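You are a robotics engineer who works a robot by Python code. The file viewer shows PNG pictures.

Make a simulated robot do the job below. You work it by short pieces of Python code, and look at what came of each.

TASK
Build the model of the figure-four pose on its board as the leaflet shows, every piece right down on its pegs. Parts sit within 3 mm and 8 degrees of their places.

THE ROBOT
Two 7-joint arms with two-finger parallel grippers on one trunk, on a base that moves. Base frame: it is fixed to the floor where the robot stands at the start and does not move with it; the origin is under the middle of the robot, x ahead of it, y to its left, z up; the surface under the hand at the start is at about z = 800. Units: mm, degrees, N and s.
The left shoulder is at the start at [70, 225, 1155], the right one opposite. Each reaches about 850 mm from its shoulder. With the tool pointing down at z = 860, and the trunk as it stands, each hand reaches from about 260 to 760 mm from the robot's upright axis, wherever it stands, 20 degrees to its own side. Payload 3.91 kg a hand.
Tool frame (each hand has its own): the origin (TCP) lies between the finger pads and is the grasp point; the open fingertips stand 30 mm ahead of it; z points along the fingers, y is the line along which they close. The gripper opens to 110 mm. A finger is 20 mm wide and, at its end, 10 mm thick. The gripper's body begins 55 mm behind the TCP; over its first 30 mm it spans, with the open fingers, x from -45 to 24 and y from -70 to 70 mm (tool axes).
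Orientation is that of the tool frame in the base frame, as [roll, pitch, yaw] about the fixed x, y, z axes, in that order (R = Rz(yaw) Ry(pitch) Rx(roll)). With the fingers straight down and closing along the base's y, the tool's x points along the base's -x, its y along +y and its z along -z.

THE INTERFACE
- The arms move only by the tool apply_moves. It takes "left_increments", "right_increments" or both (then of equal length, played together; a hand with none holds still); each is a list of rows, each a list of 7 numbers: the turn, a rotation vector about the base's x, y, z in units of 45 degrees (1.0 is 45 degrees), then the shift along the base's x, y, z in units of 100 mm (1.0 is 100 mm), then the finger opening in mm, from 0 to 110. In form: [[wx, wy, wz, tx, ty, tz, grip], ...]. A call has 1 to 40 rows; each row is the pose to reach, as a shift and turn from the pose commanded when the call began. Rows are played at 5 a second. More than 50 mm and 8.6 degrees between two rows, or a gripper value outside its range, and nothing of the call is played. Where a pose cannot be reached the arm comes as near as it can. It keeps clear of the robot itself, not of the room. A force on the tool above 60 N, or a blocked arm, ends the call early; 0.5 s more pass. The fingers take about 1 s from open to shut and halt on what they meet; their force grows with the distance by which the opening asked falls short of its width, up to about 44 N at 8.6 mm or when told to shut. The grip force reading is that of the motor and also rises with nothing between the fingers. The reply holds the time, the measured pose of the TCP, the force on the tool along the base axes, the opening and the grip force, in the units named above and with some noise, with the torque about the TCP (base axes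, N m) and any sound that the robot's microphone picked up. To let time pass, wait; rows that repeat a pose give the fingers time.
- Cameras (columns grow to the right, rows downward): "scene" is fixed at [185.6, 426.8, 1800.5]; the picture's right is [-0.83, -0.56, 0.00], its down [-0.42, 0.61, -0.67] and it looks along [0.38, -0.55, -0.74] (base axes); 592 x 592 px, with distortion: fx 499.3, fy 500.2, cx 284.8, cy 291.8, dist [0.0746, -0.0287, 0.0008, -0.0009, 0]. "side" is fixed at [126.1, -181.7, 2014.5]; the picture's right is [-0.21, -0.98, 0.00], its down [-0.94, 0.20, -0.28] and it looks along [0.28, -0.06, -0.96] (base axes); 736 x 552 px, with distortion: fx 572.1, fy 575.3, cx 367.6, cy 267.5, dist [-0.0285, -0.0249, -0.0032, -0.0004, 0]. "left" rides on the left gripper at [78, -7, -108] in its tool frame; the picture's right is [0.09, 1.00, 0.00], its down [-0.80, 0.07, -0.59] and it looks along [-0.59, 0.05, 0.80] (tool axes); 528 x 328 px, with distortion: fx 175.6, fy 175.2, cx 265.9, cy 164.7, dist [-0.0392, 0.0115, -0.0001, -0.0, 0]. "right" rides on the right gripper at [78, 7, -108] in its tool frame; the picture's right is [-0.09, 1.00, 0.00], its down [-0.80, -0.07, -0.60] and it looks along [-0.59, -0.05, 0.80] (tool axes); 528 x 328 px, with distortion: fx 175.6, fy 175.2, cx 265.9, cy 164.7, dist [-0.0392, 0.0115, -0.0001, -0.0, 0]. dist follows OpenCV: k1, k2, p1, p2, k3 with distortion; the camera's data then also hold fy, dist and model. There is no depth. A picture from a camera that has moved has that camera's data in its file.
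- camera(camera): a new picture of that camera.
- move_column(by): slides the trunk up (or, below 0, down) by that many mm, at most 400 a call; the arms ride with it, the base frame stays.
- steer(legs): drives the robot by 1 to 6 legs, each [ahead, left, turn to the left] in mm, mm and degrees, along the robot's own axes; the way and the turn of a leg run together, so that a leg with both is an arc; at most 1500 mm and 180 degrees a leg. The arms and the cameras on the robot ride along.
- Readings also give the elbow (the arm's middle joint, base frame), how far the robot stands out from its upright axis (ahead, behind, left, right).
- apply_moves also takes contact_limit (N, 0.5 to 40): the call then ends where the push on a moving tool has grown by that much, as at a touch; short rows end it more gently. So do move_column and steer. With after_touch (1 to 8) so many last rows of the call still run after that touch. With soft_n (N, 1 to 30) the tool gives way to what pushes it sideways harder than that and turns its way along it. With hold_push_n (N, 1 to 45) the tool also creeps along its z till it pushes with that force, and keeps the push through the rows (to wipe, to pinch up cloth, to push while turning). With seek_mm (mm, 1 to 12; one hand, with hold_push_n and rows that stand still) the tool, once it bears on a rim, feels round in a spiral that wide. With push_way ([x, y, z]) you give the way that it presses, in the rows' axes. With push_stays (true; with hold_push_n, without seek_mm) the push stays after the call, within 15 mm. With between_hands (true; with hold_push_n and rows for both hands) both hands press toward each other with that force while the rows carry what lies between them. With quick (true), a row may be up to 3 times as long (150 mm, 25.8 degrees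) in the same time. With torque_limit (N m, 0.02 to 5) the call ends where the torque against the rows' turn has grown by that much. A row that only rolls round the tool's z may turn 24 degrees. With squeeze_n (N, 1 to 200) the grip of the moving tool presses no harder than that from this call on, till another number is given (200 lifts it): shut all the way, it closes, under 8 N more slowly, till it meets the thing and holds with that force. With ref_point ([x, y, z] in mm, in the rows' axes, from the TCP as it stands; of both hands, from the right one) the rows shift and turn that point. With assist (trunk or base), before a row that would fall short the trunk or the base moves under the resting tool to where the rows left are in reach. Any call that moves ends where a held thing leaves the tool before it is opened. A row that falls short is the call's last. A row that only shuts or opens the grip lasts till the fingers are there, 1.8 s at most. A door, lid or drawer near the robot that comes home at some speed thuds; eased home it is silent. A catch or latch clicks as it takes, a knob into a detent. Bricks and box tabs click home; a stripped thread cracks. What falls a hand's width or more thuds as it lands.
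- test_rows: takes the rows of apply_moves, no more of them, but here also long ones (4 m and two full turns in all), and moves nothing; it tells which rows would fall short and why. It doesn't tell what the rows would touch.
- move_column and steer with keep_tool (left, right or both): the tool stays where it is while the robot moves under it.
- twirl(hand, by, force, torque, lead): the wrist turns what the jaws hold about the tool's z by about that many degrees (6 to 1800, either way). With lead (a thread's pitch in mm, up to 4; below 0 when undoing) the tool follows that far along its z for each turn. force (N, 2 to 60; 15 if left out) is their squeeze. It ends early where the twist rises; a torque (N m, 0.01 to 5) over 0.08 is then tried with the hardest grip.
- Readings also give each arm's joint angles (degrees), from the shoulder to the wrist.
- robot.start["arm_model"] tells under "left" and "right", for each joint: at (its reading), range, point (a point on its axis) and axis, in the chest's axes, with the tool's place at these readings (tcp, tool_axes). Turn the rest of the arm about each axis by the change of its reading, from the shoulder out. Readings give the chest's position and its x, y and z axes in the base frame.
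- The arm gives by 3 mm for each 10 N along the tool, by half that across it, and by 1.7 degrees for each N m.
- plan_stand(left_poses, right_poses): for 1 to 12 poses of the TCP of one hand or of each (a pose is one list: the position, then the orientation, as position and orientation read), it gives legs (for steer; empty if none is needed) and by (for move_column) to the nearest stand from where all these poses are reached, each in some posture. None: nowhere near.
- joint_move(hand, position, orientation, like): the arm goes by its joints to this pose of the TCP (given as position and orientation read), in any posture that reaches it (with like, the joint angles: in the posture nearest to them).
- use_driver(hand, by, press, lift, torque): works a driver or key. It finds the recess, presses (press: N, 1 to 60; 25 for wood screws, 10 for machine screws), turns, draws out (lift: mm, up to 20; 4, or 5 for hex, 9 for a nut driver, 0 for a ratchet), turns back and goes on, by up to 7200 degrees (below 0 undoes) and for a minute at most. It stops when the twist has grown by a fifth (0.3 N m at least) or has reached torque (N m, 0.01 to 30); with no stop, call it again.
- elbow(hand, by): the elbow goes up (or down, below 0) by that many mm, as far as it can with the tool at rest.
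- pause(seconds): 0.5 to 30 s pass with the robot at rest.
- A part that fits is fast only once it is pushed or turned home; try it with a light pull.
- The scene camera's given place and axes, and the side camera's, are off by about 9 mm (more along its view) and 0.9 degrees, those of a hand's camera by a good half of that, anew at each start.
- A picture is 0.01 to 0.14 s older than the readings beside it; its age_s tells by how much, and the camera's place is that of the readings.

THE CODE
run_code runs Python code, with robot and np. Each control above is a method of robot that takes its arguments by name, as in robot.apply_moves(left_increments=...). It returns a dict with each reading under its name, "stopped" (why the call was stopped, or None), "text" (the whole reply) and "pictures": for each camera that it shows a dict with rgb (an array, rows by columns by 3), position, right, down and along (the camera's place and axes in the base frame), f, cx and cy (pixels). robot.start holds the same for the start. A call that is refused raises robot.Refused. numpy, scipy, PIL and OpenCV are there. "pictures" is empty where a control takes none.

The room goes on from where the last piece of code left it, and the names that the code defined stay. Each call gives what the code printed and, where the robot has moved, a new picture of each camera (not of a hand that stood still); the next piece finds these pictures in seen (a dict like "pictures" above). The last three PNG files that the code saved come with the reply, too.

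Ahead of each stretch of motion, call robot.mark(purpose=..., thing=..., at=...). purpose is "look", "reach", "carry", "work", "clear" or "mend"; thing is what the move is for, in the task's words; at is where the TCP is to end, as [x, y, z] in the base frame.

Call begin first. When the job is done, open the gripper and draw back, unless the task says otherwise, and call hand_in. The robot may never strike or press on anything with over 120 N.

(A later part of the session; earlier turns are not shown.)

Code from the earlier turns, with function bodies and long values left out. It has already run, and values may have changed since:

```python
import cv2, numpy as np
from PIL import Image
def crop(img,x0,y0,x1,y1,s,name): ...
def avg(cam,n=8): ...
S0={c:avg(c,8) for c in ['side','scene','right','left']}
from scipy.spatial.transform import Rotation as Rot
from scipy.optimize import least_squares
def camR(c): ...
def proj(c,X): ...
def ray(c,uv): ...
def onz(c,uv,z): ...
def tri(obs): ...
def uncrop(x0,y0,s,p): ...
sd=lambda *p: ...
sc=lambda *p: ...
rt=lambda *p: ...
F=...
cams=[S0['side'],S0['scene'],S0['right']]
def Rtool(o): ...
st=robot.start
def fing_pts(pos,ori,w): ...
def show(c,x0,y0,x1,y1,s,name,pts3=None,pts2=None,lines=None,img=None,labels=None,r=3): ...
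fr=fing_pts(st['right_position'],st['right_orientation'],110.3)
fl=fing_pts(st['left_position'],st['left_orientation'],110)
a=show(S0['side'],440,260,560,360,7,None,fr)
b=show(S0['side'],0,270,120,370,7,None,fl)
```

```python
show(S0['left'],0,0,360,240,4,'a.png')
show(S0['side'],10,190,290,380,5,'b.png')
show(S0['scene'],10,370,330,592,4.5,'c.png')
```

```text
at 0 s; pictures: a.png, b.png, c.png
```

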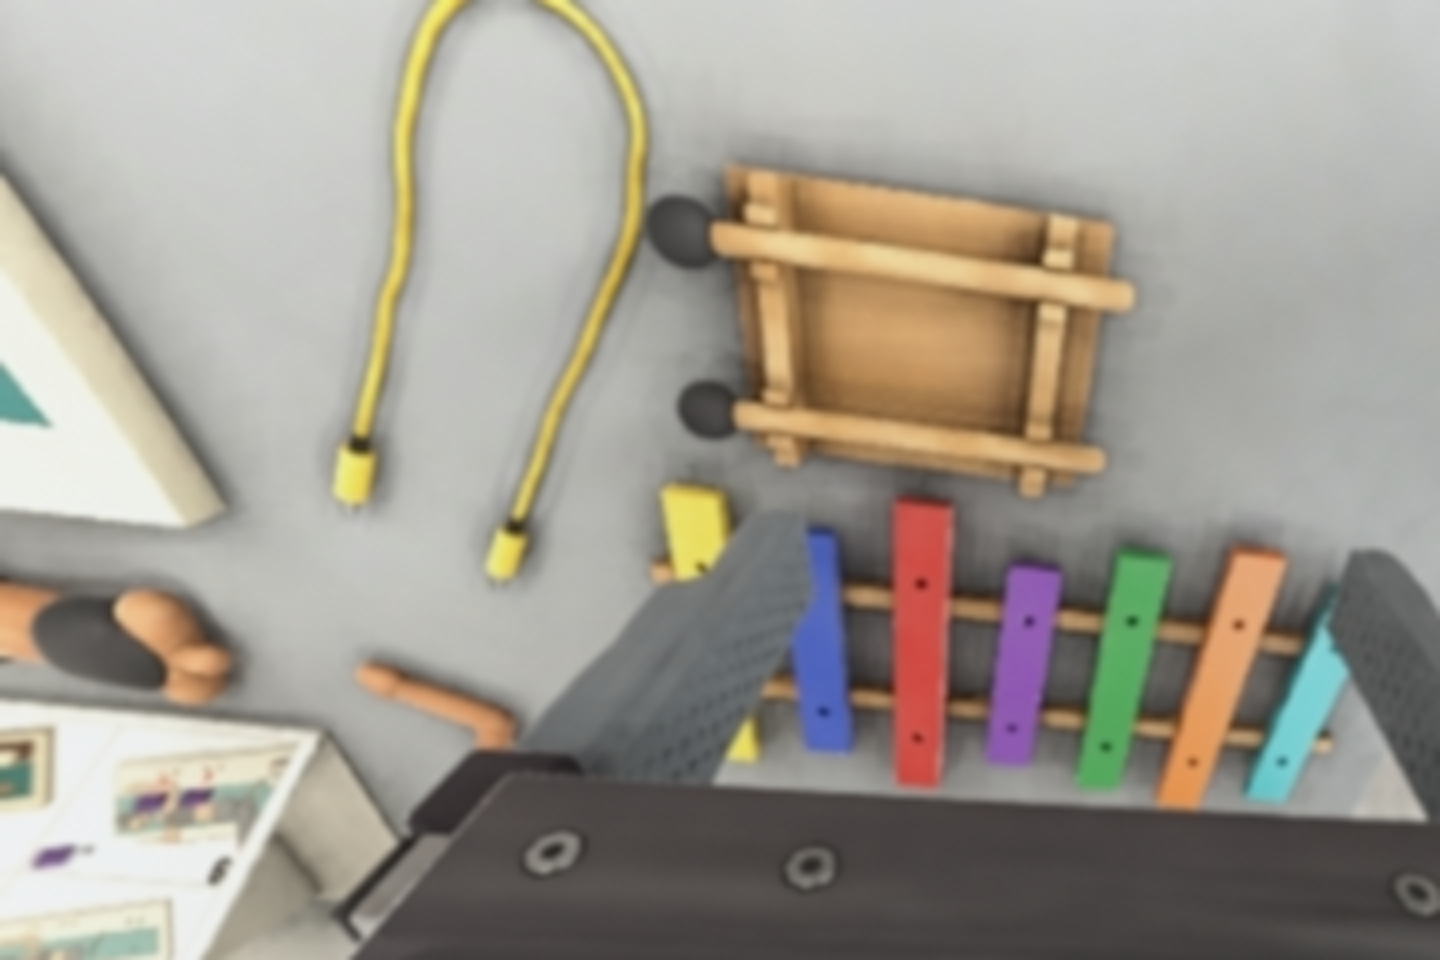

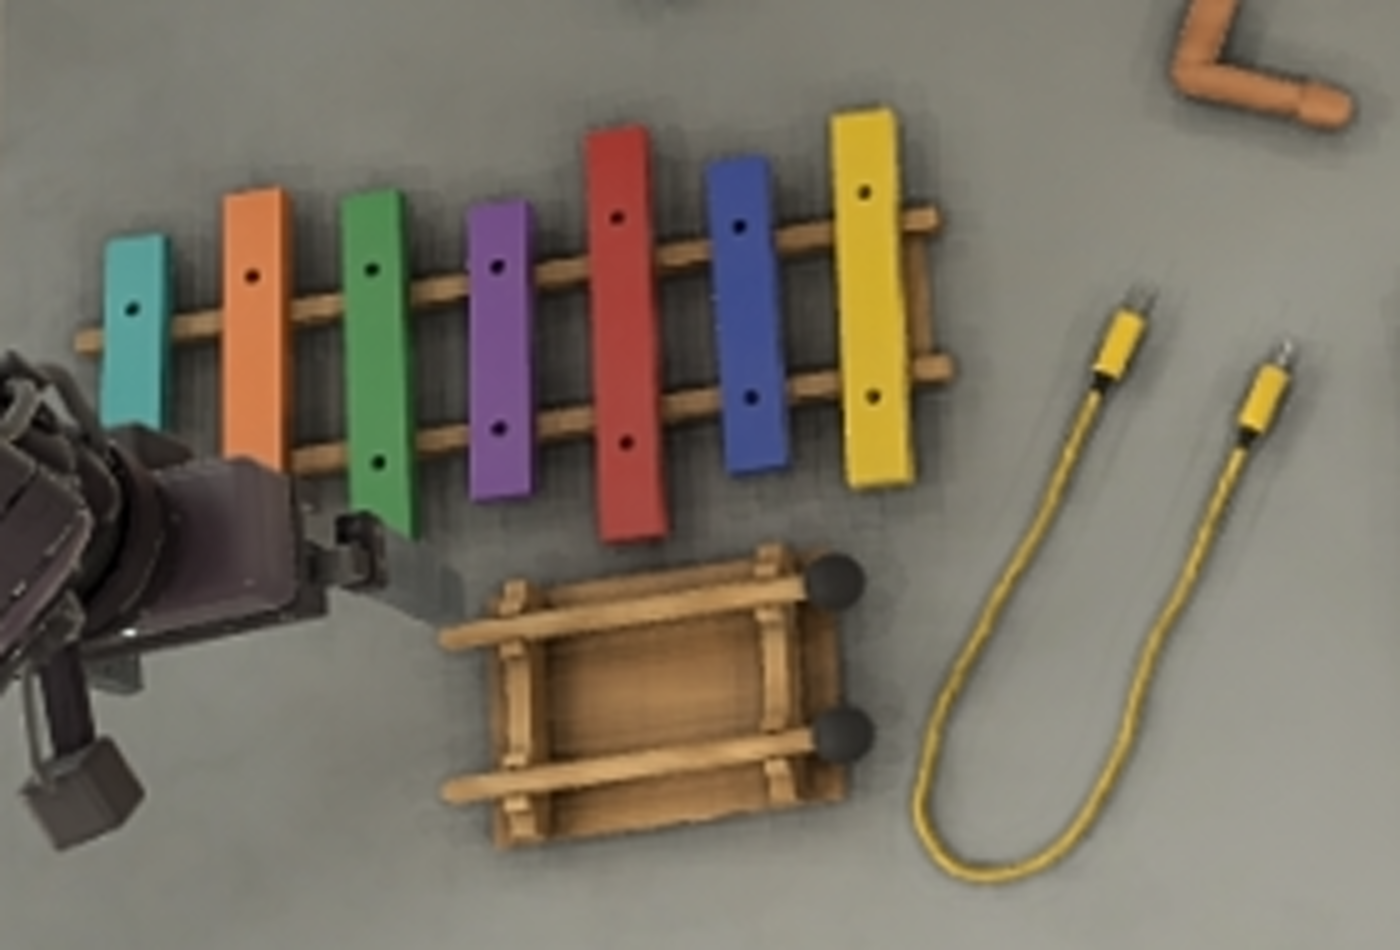

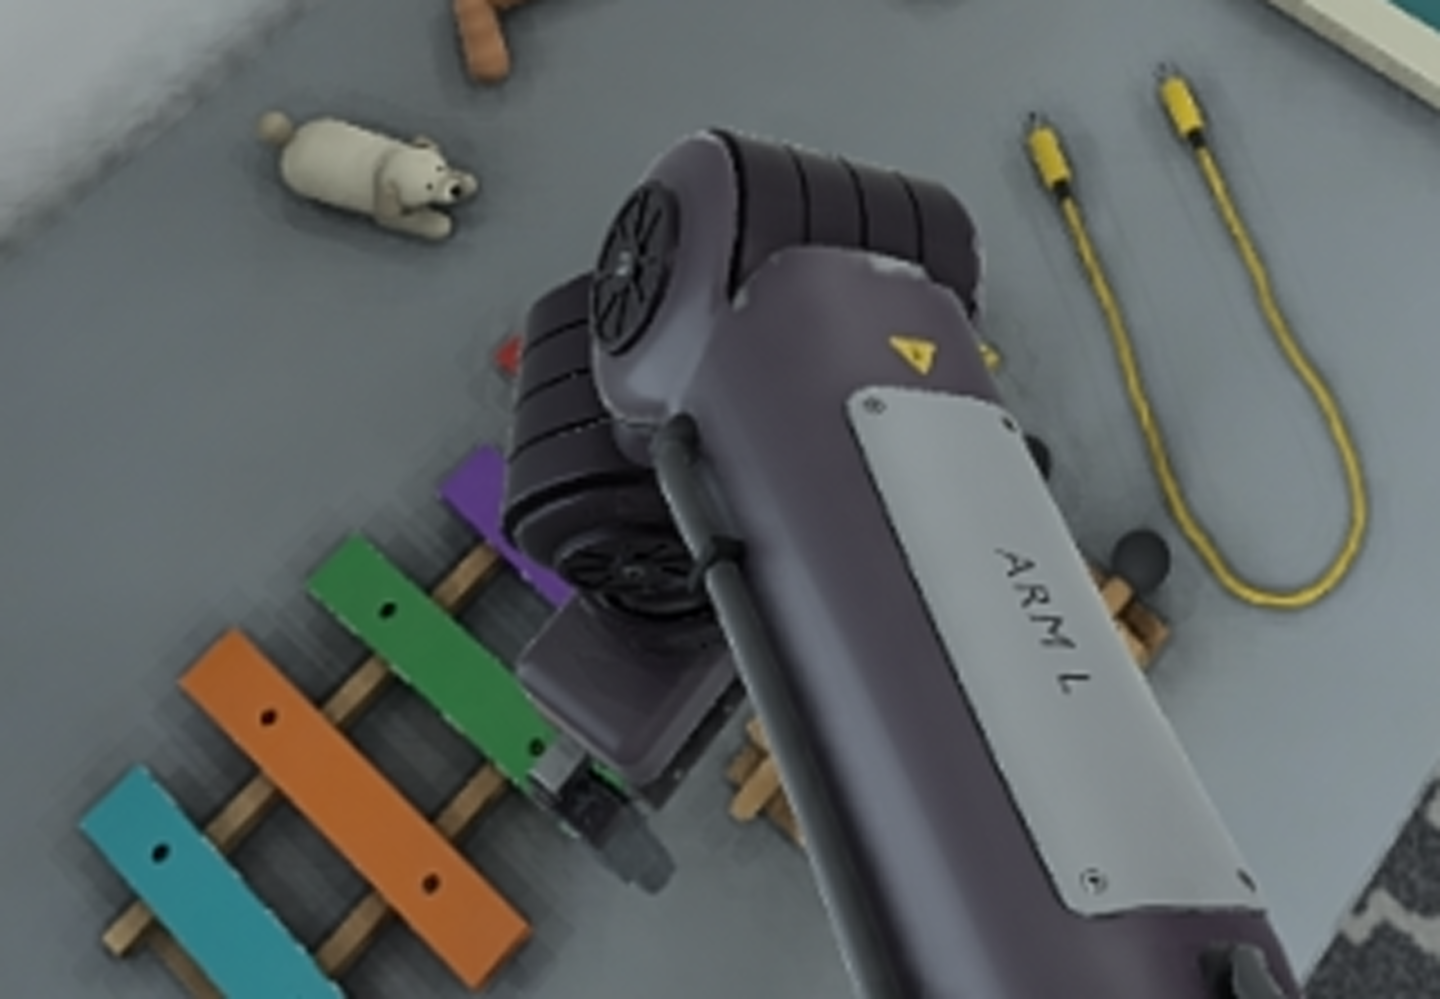

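```python
for i in range(4):
    r=robot.camera(camera='right'); p=r['pictures']['right']
    if i==0: print(r.keys()); print(r['text'])
    print(r.get('right_position'),r.get('right_orientation'),p['position'],p['right'],p['along'])
for h in['left','right']:
    p=robot.start['pictures'][h]; R=Rtool(st[h+'_orientation'])
    print(h,R.T@(p['position']-np.array(st[h+'_position'])),np.round(camR(p)@R,4))
```

```text
dict_keys(['stopped', 'text', 'taken', 'pictures'])
taken
None None [ 217.9 -443.2 1131.5] [8.87e-02 9.96e-01 7.00e-04] [ 0.5903 -0.052  -0.8054]
None None [ 217.9 -443.2 1131.5] [8.87e-02 9.96e-01 7.00e-04] [ 0.5903 -0.052  -0.8054]
None None [ 217.9 -443.2 1131.5] [8.87e-02 9.96e-01 7.00e-04] [ 0.5903 -0.052  -0.8054]
None None [ 217.9 -443.2 1131.5] [8.87e-02 9.96e-01 7.00e-04] [ 0.5903 -0.052  -0.8054]
left [  79.           -8.51044409 -108.61501895] [[ 0.0884  0.9961  0.001 ]
 [-0.8016  0.0717 -0.5936]
 [-0.5913  0.0517  0.8048]]
right [  77.78057965    4.73543047 -108.06441194] [[-9.050e-02  9.959e-01 -9.000e-04]
 [-8.011e-01 -7.330e-02 -5.941e-01]
 [-5.917e-01 -5.300e-02  8.044e-01]]
at 0 s; pictures: none, as the robot has not moved
```

```python
def orth(M):
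    U,_,Vt=np.linalg.svd(np.array(M,float)); return U@Vt
MOUNT={'left':(np.array([78,-7,-108.]),orth([[0.0894,0.996,0],[-0.8014,0.0722,-0.5938],[-0.5915,0.0527,0.8046]])),
       'right':(np.array([78,7,-108.]),orth([[-0.0894,0.996,0],[-0.8014,-0.0722,-0.5938],[-0.5915,-0.0527,0.8046]]))}
VIEWS={}; OBS=[]; 
def addview(vid,cam,pic,tools=None):
    VIEWS[vid]={'cam':cam,'pic':pic,'tools':tools}
def tools_of(r): return {h:(np.array(r[h+'_position'],float),Rtool(r[h+'_orientation']),r[h+'_gripper_width']) for h in('left','right') if h+'_position' in r}
T0=tools_of(st)
for c in S0: addview(c+'0',c,S0[c],T0)
def ob(vid,name,uv,sig=0.4): OBS.append((vid,name,np.array(uv,float),sig))
for k,v in F.items():
    for vid,u in zip(['side0','scene0','right0'],v):
        if u is not None: ob(vid,k,u,0.5)
lf=lambda *p:uncrop(0,0,4,p); sd2=lambda *p:uncrop(10,190,5,p); sc2=lambda *p:uncrop(10,370,4.5,p)
G={'x_tF':(sd2(132,309),sc2(160,853),lf(1282,762)),
'x_oF':(sd2(252,276),sc2(268,717),lf(1193,762)),
'x_oN':(None,sc2(431,884),lf(1239,624)),
'x_gF':(sd2(372,269),sc2(388,610),lf(1106,747)),
'x_gN':(sd2(379,463),sc2(536,747),lf(1132,621)),
'x_pF':(sd2(497,266),None,lf(1012,729)),
'x_pN':(sd2(499,428),None,lf(1029,621)),
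'x_rF':(sd2(617,217),None,lf(918,738)),
'x_rN':(sd2(627,443),None,lf(921,583)),
'x_bF':(sd2(739,226),None,lf(823,712)),
'ballN':(sd2(844,734),sc2(1141,560),lf(685,232)),
'ballF':(sd2(835,581),None,lf(710,409)),
'plugL':(sd2(1119,343),sc2(1049,157),lf(507,555)),
'plugR':(sd2(1264,399),sc2(1181,107),lf(355,476)),
'plugLb':(sd2(1101,382),sc2(1063,192),lf(515,527)),
'plugRb':(sd2(1247,437),sc2(1196,140),lf(360,444)),
'c_fl':(None,None,lf(183,527)),
'm_fl':(None,None,lf(53,427)),
'tb_fl':(None,sc(90,802),lf(226,508)),
}
for k,v in G.items():
    for vid,u in zip(['side0','scene0','left0'],v):
        if u is not None: ob(vid,k,u,0.4)
ob('right0','plugL',rt(1279,470),0.6); ob('right0','plugR',rt(1224,434),0.6)
ob('right0','plugLb',rt(1310,452),0.6); ob('right0','plugRb',rt(1252,413),0.6)
ob('scene0','tb_nl',sc(768,1232),0.6)
# tool features
hr=lambda *p:uncrop(120,110,4.5,p); hl=lambda *p:uncrop(120,110,4.5,(p[0],p[1]-585))
TOBS=[]
def tob(vid,hand,name,uv,sig=0.5): TOBS.append((vid,hand,name,np.array(uv,float),sig))
# finger corner name: ('f',sx,sy,outer)
tob('right0','right',('f',1,-1,0),hr(376,136),0.7);tob('right0','right',('f',-1,-1,0),hr(401,212),0.7)
tob('right0','right',('f',1,1,0),hr(960,87),0.7);tob('right0','right',('f',-1,1,0),hr(951,178),0.7)
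tob('left0','left',('f',1,-1,0),hl(366,664),1.2);tob('left0','left',('f',-1,-1,0),hl(378,757),0.9)
tob('left0','left',('f',1,1,0),hl(978,709),0.7);tob('left0','left',('f',-1,1,0),hl(951,795),0.7)
for nm,a,b in[(('s',-1,1),(132,511),(81,1049)),(('s',-1,0),(360,500),(372,1066)),(('s',1,0),(965,466),(1056,1096)),(('s',1,1),(1223,451),(1312,1104))]:
    tob('right0','right',nm,hr(*a),0.3); tob('left0','left',nm,hl(*b),0.3)
e=lambda *p:uncrop(420,200,7,p); e2=lambda *p:uncrop(100,480,7,(p[0]-840,p[1]))
tob('scene0','right',('f',-1,1,1),e(172,536),0.8); tob('scene0','right',('f',1,1,1),e(232,560),0.8)
tob('scene0','left',('f',1,1,1),e2(1230,625),1.0); tob('scene0','left',('f',1,1,0),e2(1263,580),1.0)
g=lambda *p:uncrop(440,260,7,p); g2=lambda *p:uncrop(0,270,7,(p[0]-840,p[1]))
tob('side0','right',('f',1,1,1),g(146,420),0.8); tob('side0','right',('f',1,1,0),g(182,413),0.8)
tob('side0','left',('f',1,1,0),g2(1110,407),0.8)
CAL={c:np.zeros(6) for c in['scene','side','left','right']}
def corr(pic,cal):
    R=camR(pic); q=dict(pic)
    q['position']=np.array(pic['position'])+R.T@cal[:3]
    R2=Rot.from_rotvec(np.radians(cal[3:])).as_matrix()@R
    q['right'],q['down'],q['along']=R2; return q
def C(vid):
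    v=VIEWS[vid]; return corr(v['pic'],CAL[v['cam']]+VD.get(vid,0))
VD={}; PT={}
GROUPS={'board':['c_fl','c_fr','c_nr','c_nl','m_fl','m_fr','m_nl','m_nr'],'xyl':[k for k in G if k.startswith('x_')]}
GP=np.array([24.,-52,25,50, 10, 9, 30]) # screw x,z,y0,y1, finger halfwidth, thickness, tipz
def toolpt(name,w,gp):
    if name[0]=='f': return np.array([name[1]*gp[4],name[2]*(w/2+name[3]*gp[5]),gp[6]])
    return np.array([gp[0],name[1]*gp[2+name[2]],gp[1]])
def fastproj(pos,R,c,X):
    Y=(X-pos)@R.T; x=Y[:,0]/Y[:,2]; y=Y[:,1]/Y[:,2]
    k1,k2,p1,p2,k3=c['dist']; r2=x*x+y*y; d=1+k1*r2+k2*r2*r2
    return np.stack([c['f']*(x*d+2*p1*x*y+p2*(r2+2*x*x))+c['cx'],c['fy']*(y*d+p1*(r2+2*y*y)+2*p2*x*y)+c['cy']],1)
EXTRA=[]
def BA(verbose=True,vs=(0.7,0.12)):
    global GP
    from collections import Counter
    cnt=Counter(o[1] for o in OBS); names=[n for n in cnt if cnt[n]>=2]; idx={n:i for i,n in enumerate(names)}
    for n in names:
        if n not in PT: PT[n]=tri([(C(o[0]),o[2]) for o in OBS if o[1]==n])[0]
    cn=list(CAL); hv=[v for v in VIEWS if VIEWS[v]['cam'] in('left','right') and any(o[0]==v for o in OBS)]
    byv={}
    for o in OBS:
        if o[1] in idx: byv.setdefault(o[0],[]).append(o)
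    byv={v:(np.array([idx[o[1]] for o in L]),np.array([o[2] for o in L]),np.array([o[3] for o in L])[:,None],[o[1] for o in L],camR(VIEWS[v]['pic'])) for v,L in byv.items()}
    x0=np.concatenate([np.concatenate([CAL[c] for c in cn]),GP]+[VD.get(v,np.zeros(6)) for v in hv]+[PT[n] for n in names])
    n0=24+len(GP); n1=n0+6*len(hv)
    def res(x,det=False):
        cal={c:x[6*i:6*i+6] for i,c in enumerate(cn)}; gp=x[24:n0]; vd={v:x[n0+6*i:n0+6*i+6] for i,v in enumerate(hv)}
        X=x[n1:].reshape(-1,3); out=[]; D={}
        for v,(ii,uv,sg,nm,R) in byv.items():
            pic=VIEWS[v]['pic']; k=cal[VIEWS[v]['cam']]+vd.get(v,0)
            r=fastproj(pic['position']+R.T@k[:3],Rot.from_rotvec(np.radians(k[3:])).as_matrix()@R,pic,X[ii])-uv
            out.append((r/sg).ravel()); D[v]=(nm,r)
        tr=[]
        for v,h,nm,uv,sg in TOBS:
            V=VIEWS[v]; p,R,w=V['tools'][h]; k=cal[V['cam']]; Xt=toolpt(nm,w,gp)
            if V['cam']==h:
                mp,mR=MOUNT[h]; r=fastproj(mp+mR.T@k[:3],Rot.from_rotvec(np.radians(k[3:])).as_matrix()@mR,V['pic'],Xt[None])[0]-uv
            else:
                r=proj(corr(V['pic'],k),p+R@Xt)[0]-uv
            out.append(r/sg); tr.append((v,h,nm,np.round(r,1)))
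        for c in cn:
            s=np.array([7,7,12,.7,.7,.7])*(0.55 if c in('left','right') else 1); out.append(cal[c]/s)
        out.append((gp-np.array([24.,-52,25,50,10,9,30]))/np.array([3,10,10,10,.5,1,.5]))
        for v in hv: out.append(vd[v]/np.array([vs[0]]*3+[vs[1]]*3))
        for gname,L in GROUPS.items():
            z=np.array([X[idx[n],2] for n in L if n in idx]); out.append((z-z.mean())/0.3)
        Pd={n:X[i] for n,i in idx.items()}
        for fn in EXTRA: out.append(np.atleast_1d(fn(Pd)))
        if det: return D,tr
        return np.concatenate(out)
    s=least_squares(res,x0,loss='soft_l1',f_scale=2,x_scale='jac',max_nfev=25)
    x=s.x
    for i,c in enumerate(cn): CAL[c]=x[6*i:6*i+6].copy()
    GP=x[24:n0].copy()
    for i,v in enumerate(hv): VD[v]=x[n0+6*i:n0+6*i+6].copy()
    for n,i in idx.items(): PT[n]=x[n1+3*i:n1+3*i+3].copy()
    cov=np.linalg.inv(s.jac.T@s.jac); sd_=np.sqrt(np.diag(cov))
    global PSD; PSD={n:sd_[n1+3*i:n1+3*i+3] for n,i in idx.items()}
    if verbose:
        D,tr=res(x,True)
        for i,c in enumerate(cn): print(c,np.round(CAL[c],2),np.round(sd_[6*i:6*i+6],2))
        print('GP',np.round(GP,1))
        for v,(nm,r) in D.items():
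            print(v,'rms %.2f'%np.sqrt((r**2).mean()),np.round(VD.get(v,0),2),[(n,np.round(q,1).tolist()) for n,q in zip(nm,r) if np.hypot(*q)>1.2])
        print([t for t in tr if np.hypot(*t[3])>1.0])
np.set_printoptions(suppress=True,linewidth=200)
BA()
for n in PT: print(n,np.round(PT[n],1),np.round(PSD[n],1))
```

```text
scene [ 3.46  7.78 -4.85  0.93 -0.18 -0.3 ] [3.27 3.56 1.6  0.19 0.17 0.12]
side [-2.47  0.54 -1.83  0.13  0.13 -0.1 ] [3.54 4.5  1.86 0.23 0.16 0.07]
left [-2.4   0.71 11.18 -0.41  0.21 -0.65] [0.39 0.64 0.76 0.22 0.13 0.08]
right [-1.76 -1.42  3.51  0.28  0.03 -0.03] [0.3  0.64 0.8  0.2  0.13 0.08]
GP [ 21.9 -63.2  25.7  46.7   9.5   9.1  30.2]
side0 rms 0.17 0 []
scene0 rms 0.17 0 []
right0 rms 0.14 [ 0.2   0.52 -0.3   0.07 -0.04 -0.12] []
left0 rms 0.12 [-0.07  0.05  0.12 -0.01 -0.02 -0.05] []
[('right0', 'right', ('f', -1, -1, 0), array([0.9, 0.7])), ('right0', 'right', ('f', -1, 1, 0), array([-0.8, -0.8]))]
c_fl [ 542.1 -100.8  821.5] [1.1 0.9 1.3]
c_fr [ 523.8 -500.7  821.5] [1.4 1.2 1.4]
c_nr [ 264.1 -487.3  821.4] [1.  1.  1.4]
c_nl [284.2 -88.4 821.3] [0.9 1.  1.3]
m_fl [ 496.7 -124.   821.5] [1.  0.8 1.3]
m_fr [ 479.4 -492.8  821.5] [1.3 1.2 1.4]
m_nl [ 377.7 -118.2  821.5] [1.  0.9 1.3]
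m_nr [ 360.6 -487.5  821.5] [1.2 1.2 1.4]
foot [ 451.9 -177.4  828.3] [1.1 0.9 1.7]
hipF [ 447.3 -271.2  829.2] [1.4 1.4 3.1]
hipN [ 413.2 -269.9  829.7] [1.3 1.4 3.1]
t1 [ 428.1 -308.8  828.9] [1.4 1.5 3.2]
t2 [ 425.3 -377.8  828.3] [1.2 1.  2.1]
h1 [ 422.6 -443.7  827.8] [1.3 1.1 2.3]
h2 [ 421.7 -461.5  828. ] [1.4 1.2 2.4]
aF1 [ 473.9 -401.   825.2] [1.4 1.1 2.2]
aF2 [ 510.8 -464.1  824.7] [1.5 1.3 2.4]
aN1 [ 375.2 -396.3  826.6] [1.2 1.  2.1]
aN2 [ 332.6 -455.8  824.9] [1.3 1.2 2.5]
b1 [ 300.7 -308.   826.3] [0.9 0.9 1.8]
b2 [ 299.6 -331.5  826.6] [1.  0.9 1.9]
b3 [ 297.3 -383.   826. ] [1.  0.9 2.1]
b4 [ 295.8 -406.6  827.2] [1.  0.9 2.2]
postT [ 360.5 -242.3  892.4] [0.9 0.9 1.4]
postB [ 360.2 -242.5  823.4] [1.  0.9 1.7]
d1T [ 328.5 -151.6  842.1] [0.9 0.9 1.5]
d2T [ 327.3 -179.9  842.2] [0.9 0.9 1.5]
x_tF [658.9 465.2 818.3] [1.6 1.2 1.8]
x_oF [663.  410.6 818.3] [1.6 1.1 1.8]
x_oN [562.9 416.5 818.3] [1.3 1.  1.8]
x_gF [654.6 356.7 818.3] [1.5 1.  1.8]
x_gN [564.8 360.5 818.3] [1.3 0.9 1.8]
x_pF [644.2 300.8 818.3] [1.6 1.  1.8]
x_pN [569.1 306.9 818.2] [1.4 0.9 1.8]
x_rF [655.7 245.7 818.3] [1.6 1.  1.8]
x_rN [550.5 251.9 818.3] [1.3 0.9 1.8]
x_bF [639.7 192.3 818.3] [1.5 0.9 1.8]
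ballN [402.2 171.8 825.9] [0.9 0.8 1.8]
ballF [467.8 167.5 825.5] [1.1 0.8 1.9]
plugL [555.5  36.3 805. ] [1.1 0.8 1.6]
plugR [517.1 -22.2 804.6] [1.1 0.8 1.5]
plugLb [539.   47.  805.4] [1.1 0.8 1.6]
plugRb [501.1 -12.  804.2] [1.  0.8 1.5]
tb_fl [ 541.9 -101.3  800.4] [1.5 2.2 2.6]
at 0 s; pictures: none, as the robot has not moved
```

```python
def board_frame():
    cs=np.array([PT[k] for k in['c_fl','c_fr','c_nr','c_nl']]); o=cs.mean(0)
    u=(cs[1]+cs[2]-cs[0]-cs[3]); u[2]=0; u/=np.linalg.norm(u); v=np.array([-u[1],u[0],0])
    return o,u,v
BO,BU,BV=board_frame(); print(BO,BU,BV,np.degrees(np.arctan2(BU[1],BU[0])))
for n in list(F): d=PT[n]-BO; print(n,np.round([d@BU,d@BV,d[2]],1))
def rect(c,o,ex,ey,W,H,s,img=None):
    # picture of the plane o+ex*i/s+ey*j/s
    I,J=np.meshgrid(np.arange(int(W*s)),np.arange(int(H*s)))
    X=np.array(o,float)+I.reshape(-1,1)/s*np.array(ex,float)+J.reshape(-1,1)/s*np.array(ey,float)
    U=proj(c,X).astype(np.float32).reshape(I.shape+(2,))
    im=c.get('f32',c['rgb']) if img is None else img
    return np.clip(cv2.remap(im.astype(np.float32),U[...,0],U[...,1],cv2.INTER_CUBIC),0,255).astype(np.uint8)
def top(c,x0,x1,y0,y1,z,s,grid=50,img=None):
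    im=rect(c,[x1,y1,z],[0,-1,0],[-1,0,0],y1-y0,x1-x0,s,img); im=np.ascontiguousarray(im)
    if grid:
        for x in range(int(np.ceil(x0/grid))*grid,int(x1)+1,grid):
            for y in range(int(np.ceil(y0/grid))*grid,int(y1)+1,grid):
                cv2.drawMarker(im,(int(round((y1-y)*s)),int(round((x1-x)*s))),(255,0,0),cv2.MARKER_CROSS,7,1)
            cv2.putText(im,str(x),(2,int((x1-x)*s)+4),0,0.45,(255,0,0),1,cv2.LINE_AA)
        for y in range(int(np.ceil(y0/grid))*grid,int(y1)+1,grid): cv2.putText(im,str(y),(int((y1-y)*s)-14,12),0,0.45,(255,0,0),1,cv2.LINE_AA)
    return im
Image.fromarray(top(C('side0'),180,900,-850,350,810,1.25)).save('a.png')
Image.fromarray(top(C('scene0'),180,900,-850,350,810,1.25)).save('b.png')
la=lambda *p:uncrop(265,25,6,p); lb=lambda *p:uncrop(170,135,6,p)
for nm,a,b in[('L_tl',(55,208),(63,517)),('L_tr',(1330,50),(742,30)),('L_br',(1279,826),(984,604)),('L_bl',(200,970),(418,1143))]:
    X,r=tri([(C('side0'),la(*a)),(C('scene0'),lb(*b))]); PT[nm]=X; print(nm,np.round(X,1),r)
```

```text
[ 403.55429996 -294.29292599  821.44336024] [-0.04792062 -0.99885115  0.        ] [ 0.99885115 -0.04792062  0.        ] -92.7467011131773
c_fl [-199.9  129.1    0.1]
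c_fr [200.4 130.    0. ]
c_nr [ 199.5 -130.     0. ]
c_nl [-200.  -129.1   -0.1]
m_fl [-174.6   84.9    0. ]
m_fr [194.7  85.2   0. ]
m_nl [-174.7  -34.2    0.1]
m_nr [195.  -33.6   0. ]
foot [-119.1   42.7    6.9]
hipF [-25.1  42.6   7.8]
hipN [-24.9   8.5   8.3]
t1 [13.3 25.2  7.5]
t2 [82.4 25.8  6.9]
h1 [148.3  26.2   6.3]
h2 [166.1  26.1   6.6]
aF1 [103.2  75.4   3.7]
aF2 [164.5 115.3   3.2]
aN1 [103.2 -23.5   5.1]
aN2 [164.7 -63.2   3.5]
b1 [  18.6 -102.1    4.9]
b2 [  42.1 -102.     5.2]
b3 [  93.7 -101.9    4.5]
b4 [ 117.3 -102.2    5.7]
postT [-49.9 -45.5  70.9]
postB [-49.7 -45.8   2. ]
d1T [-138.9  -81.8   20.7]
d2T [-110.6  -81.7   20.8]
L_tl [ 844.4 -145.2 1064.7] [array([0.1, 0.3]), array([-0.2, -0.2])]
L_tr [ 821.6 -569.  1054.8] [array([0.1, 0.7]), array([-0.4, -0.3])]
L_br [ 667.5 -556.7  798.6] [array([0.1, 0.2]), array([-0.1, -0.1])]
L_bl [ 694.7 -134.4  804.4] [array([0. , 0.1]), array([-0., -0.])]
at 0 s; pictures: a.png, b.png
```

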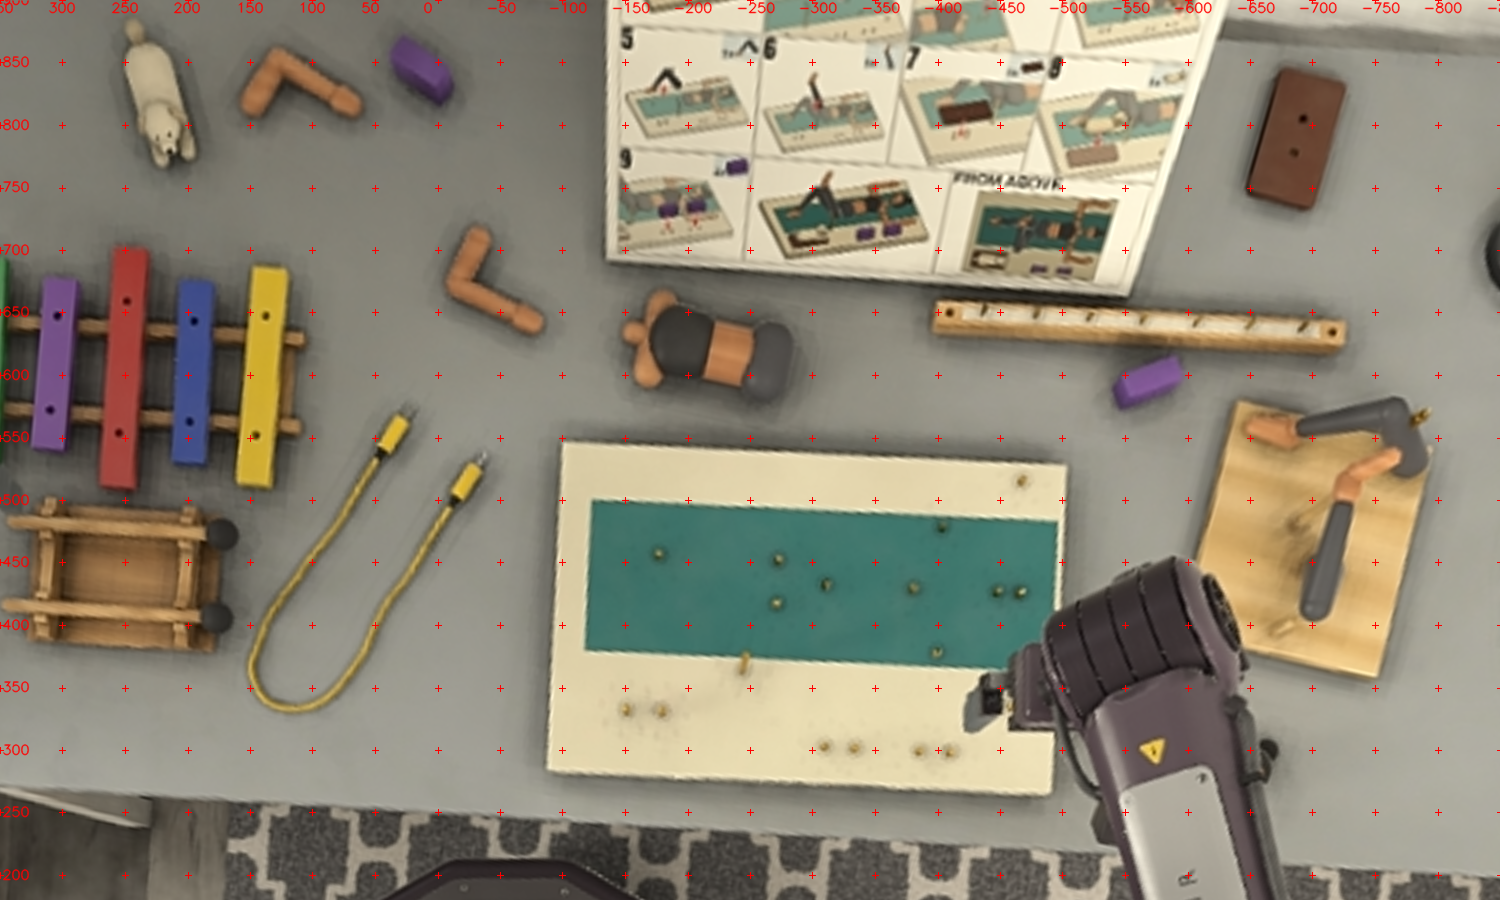

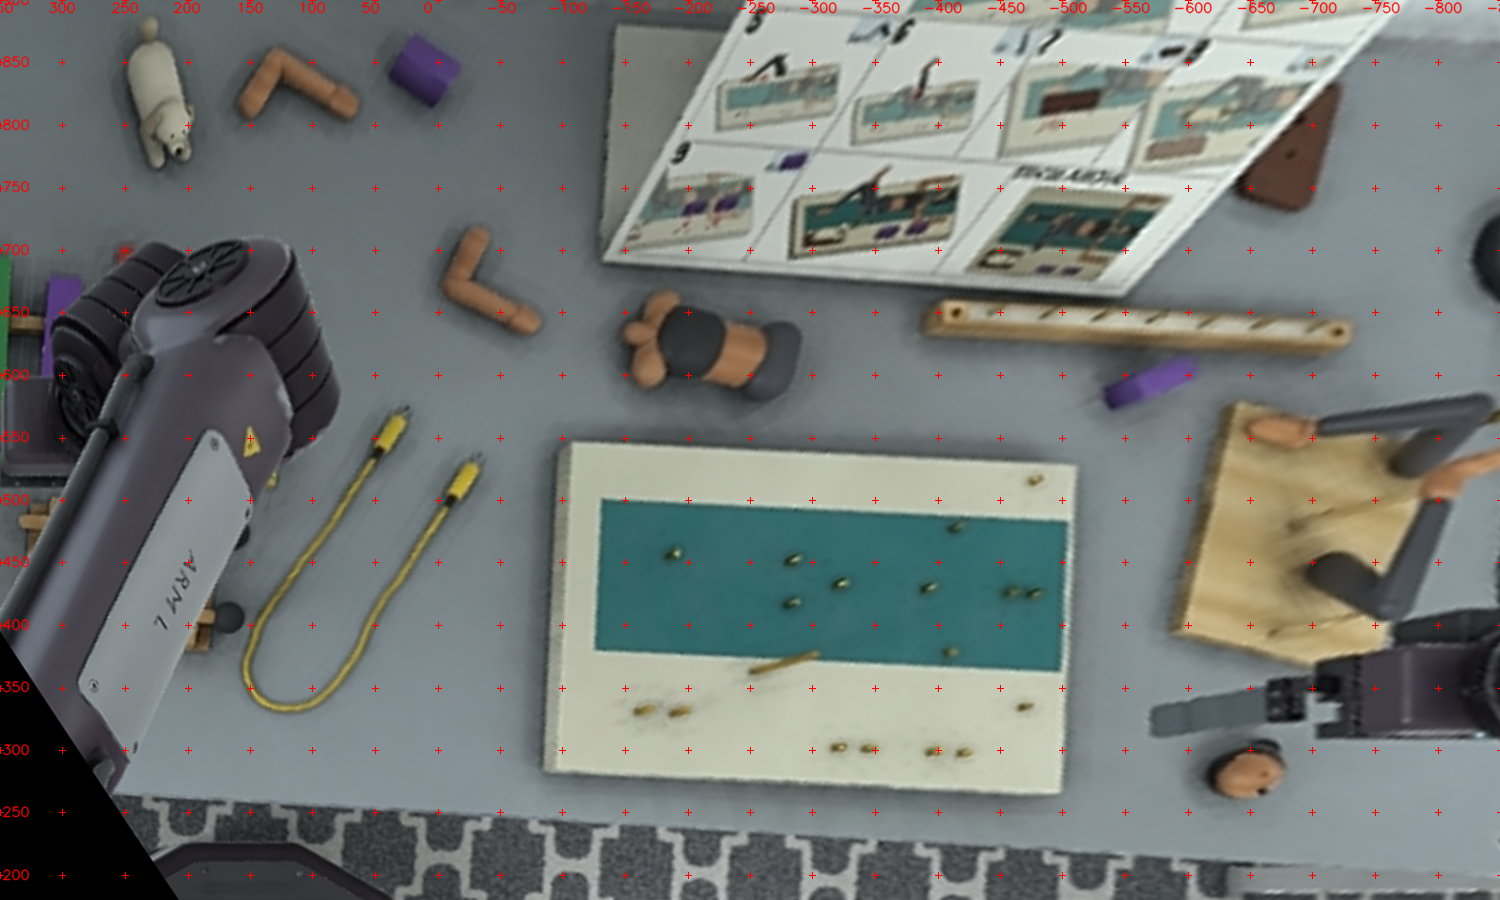

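```python
ex=PT['L_tr']-PT['L_tl']+PT['L_br']-PT['L_bl']; ex[2]=0; ex/=np.linalg.norm(ex)
ey=PT['L_bl']-PT['L_tl']+PT['L_br']-PT['L_tr']; ey-=ex*(ey@ex); ey/=np.linalg.norm(ey)
Lc=np.mean([PT[k] for k in['L_tl','L_tr','L_br','L_bl']],0); LO=Lc-ex*212-ey*150; LX,LY=ex,ey
print(LO,LX,LY)
a=rect(C('side0'),LO,LX,LY,424,300,3.4); b=rect(C('scene0'),LO,LX,LY,424,300,3.4)
Image.fromarray(a).save('a.png')
o=LO+LX*275+LY*205
a=rect(C('side0'),o,LX,LY,130,90,8); b=rect(C('scene0'),o,LX,LY,130,90,8)
Image.fromarray(np.vstack([a,b])).save('b.png')
o=LO+LX*115+LY*205
a=rect(C('side0'),o,LX,LY,150,90,8); b=rect(C('scene0'),o,LX,LY,150,90,8)
Image.fromarray(np.vstack([a,b])).save('c.png')
```

```text
[ 845.58181201 -144.16575918 1059.82115284] [-0.05881422 -0.99826895  0.        ] [-0.50711735  0.02987743 -0.861359  ]
at 0 s; pictures: a.png, b.png, c.png
```

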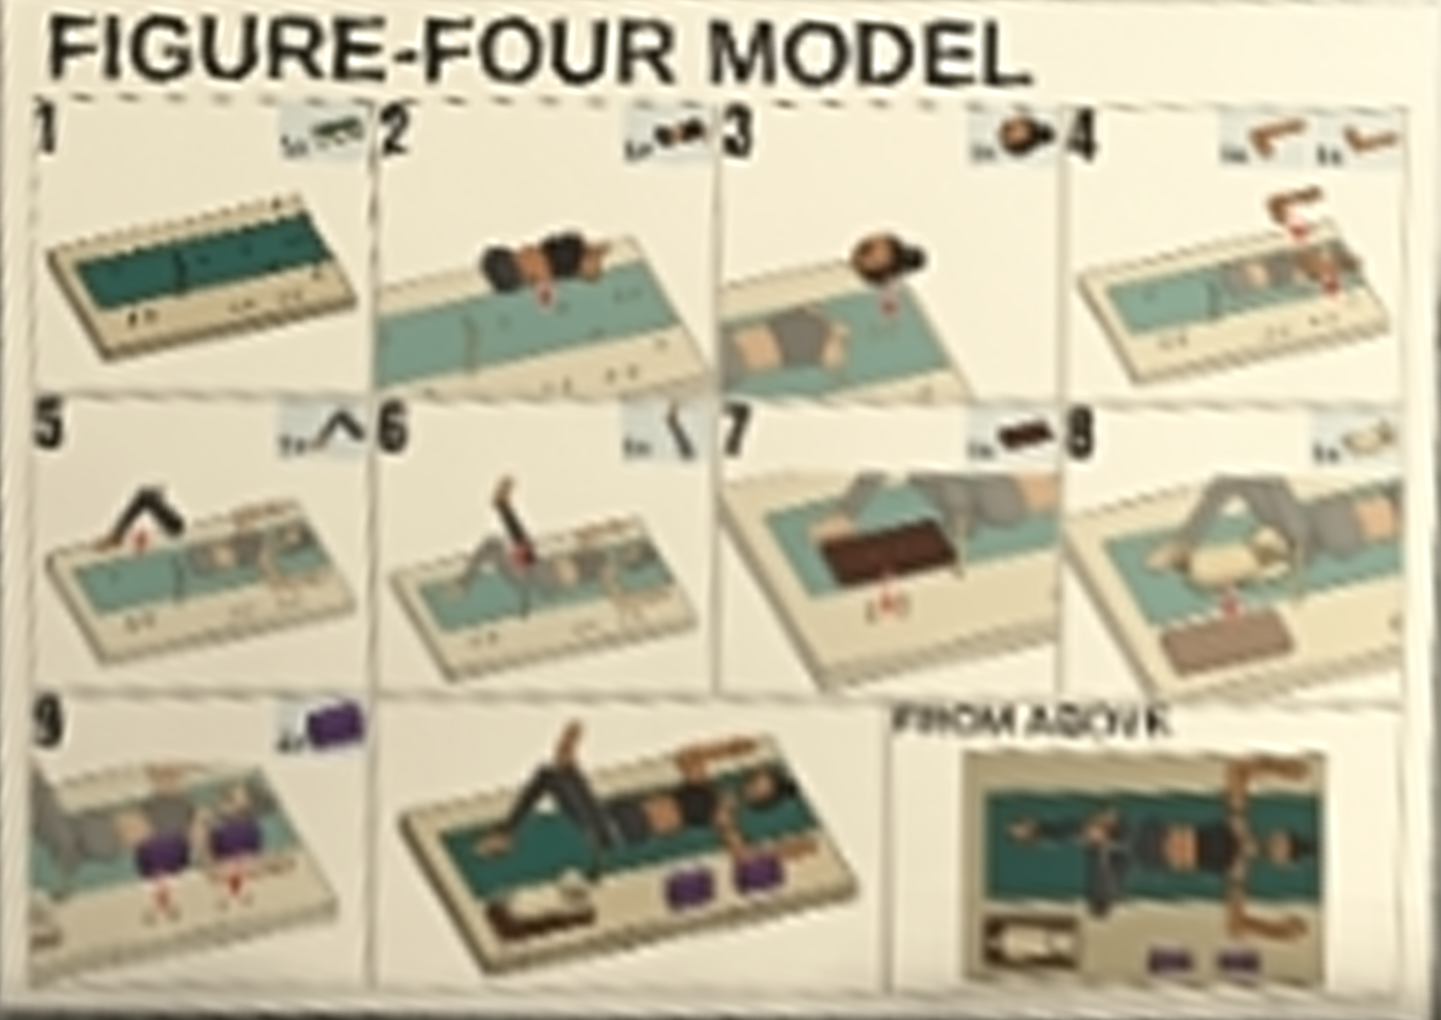

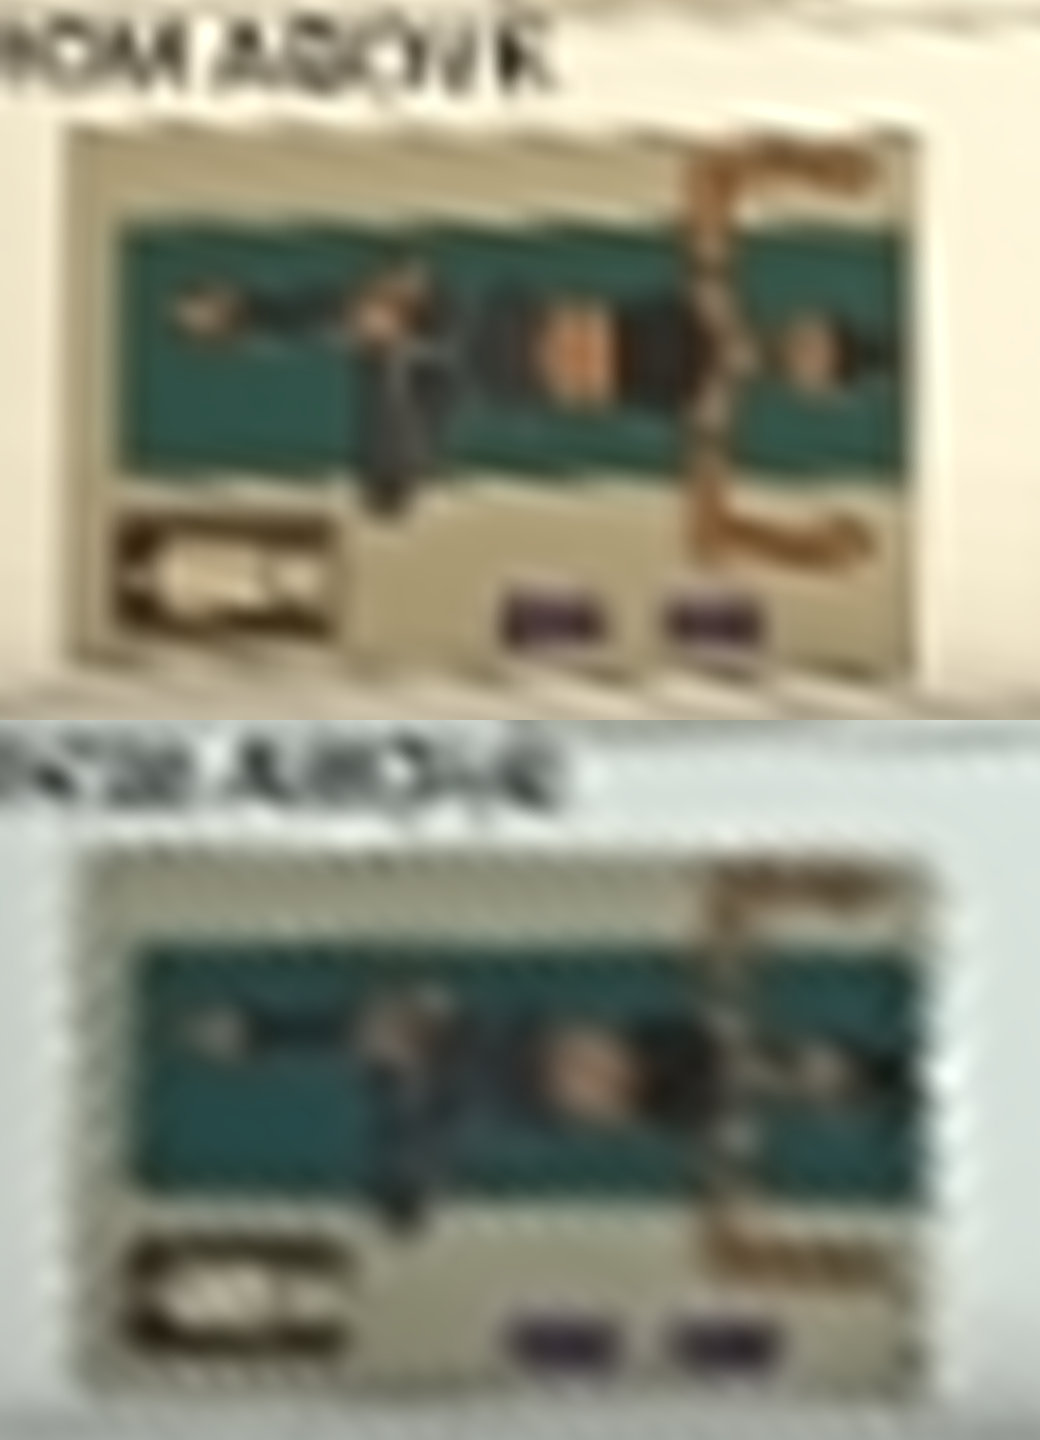

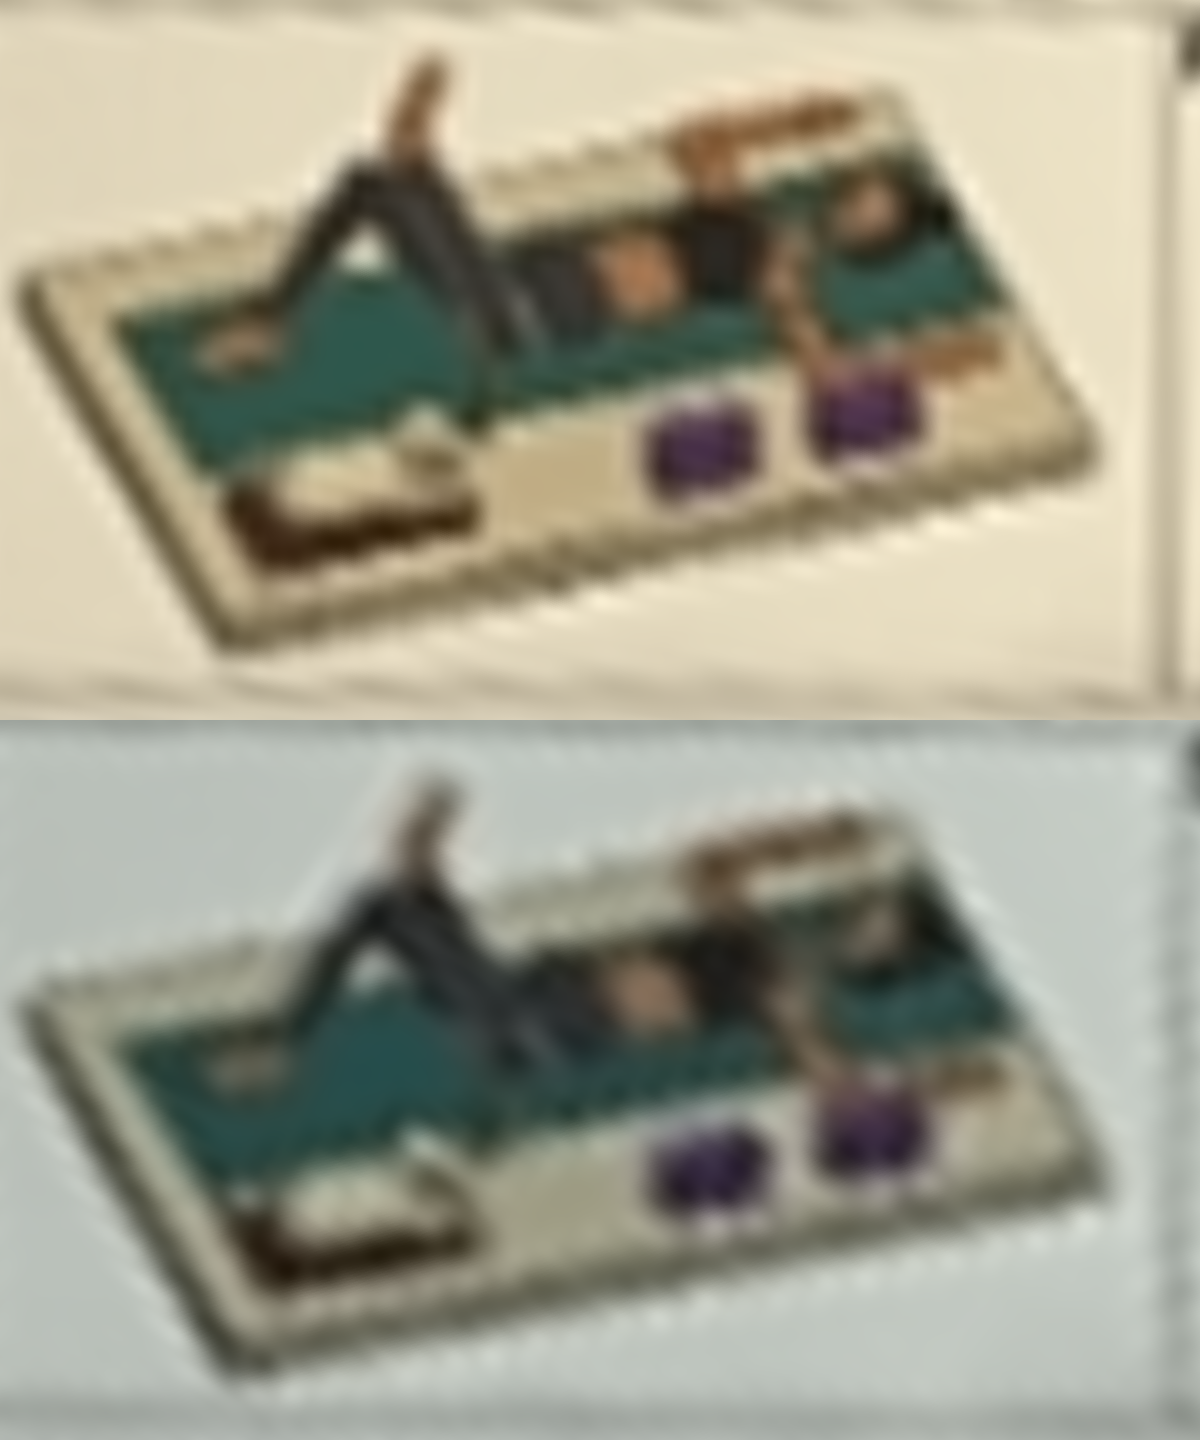

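```python
lines=[]
for z in(800,1000,1160):
    lines.append([[150*np.cos(a),150*np.sin(a),z] for a in np.linspace(0,2*np.pi,40)])
show(C('side0'),60,350,520,552,3,'a.png',lines=lines,pts3=[[0,0,800],[0,0,1160],[70,-225,1155],[70,225,1155]])
show(C('scene0'),300,250,592,592,3.5,'b.png',lines=lines,pts3=[[0,0,800],[0,0,1160],[70,-225,1155],[70,225,1155]])
for nm,L,R_ in [('armB',[[830,100,830,180,0,180],[500,-430,850,180,0,180]],None),('dog',[[820,225,830,180,0,180],[328,-165,860,180,0,180]],None),('blanket',None,[[790,-685,830,180,0,180],[328,-165,850,180,0,-90]])]:
    kw={}
    if L: kw['left_poses']=L
    if R_: kw['right_poses']=R_
    print(nm,robot.plan_stand(**kw)['text'])
```

```text
armB legs: [[225.0, -150.0, 0.0], [0.0, 0.0, -30.0]]
by: -100.0
dog legs: [[150.0, 75.0, 0.0], [0.0, 0.0, -30.0]]
by: 0.0
blanket legs: [[150.0, -375.0, 0.0], [0.0, 0.0, 15.0]]
by: -100.0
at 0 s; pictures: scene, side, a.png, b.png
```

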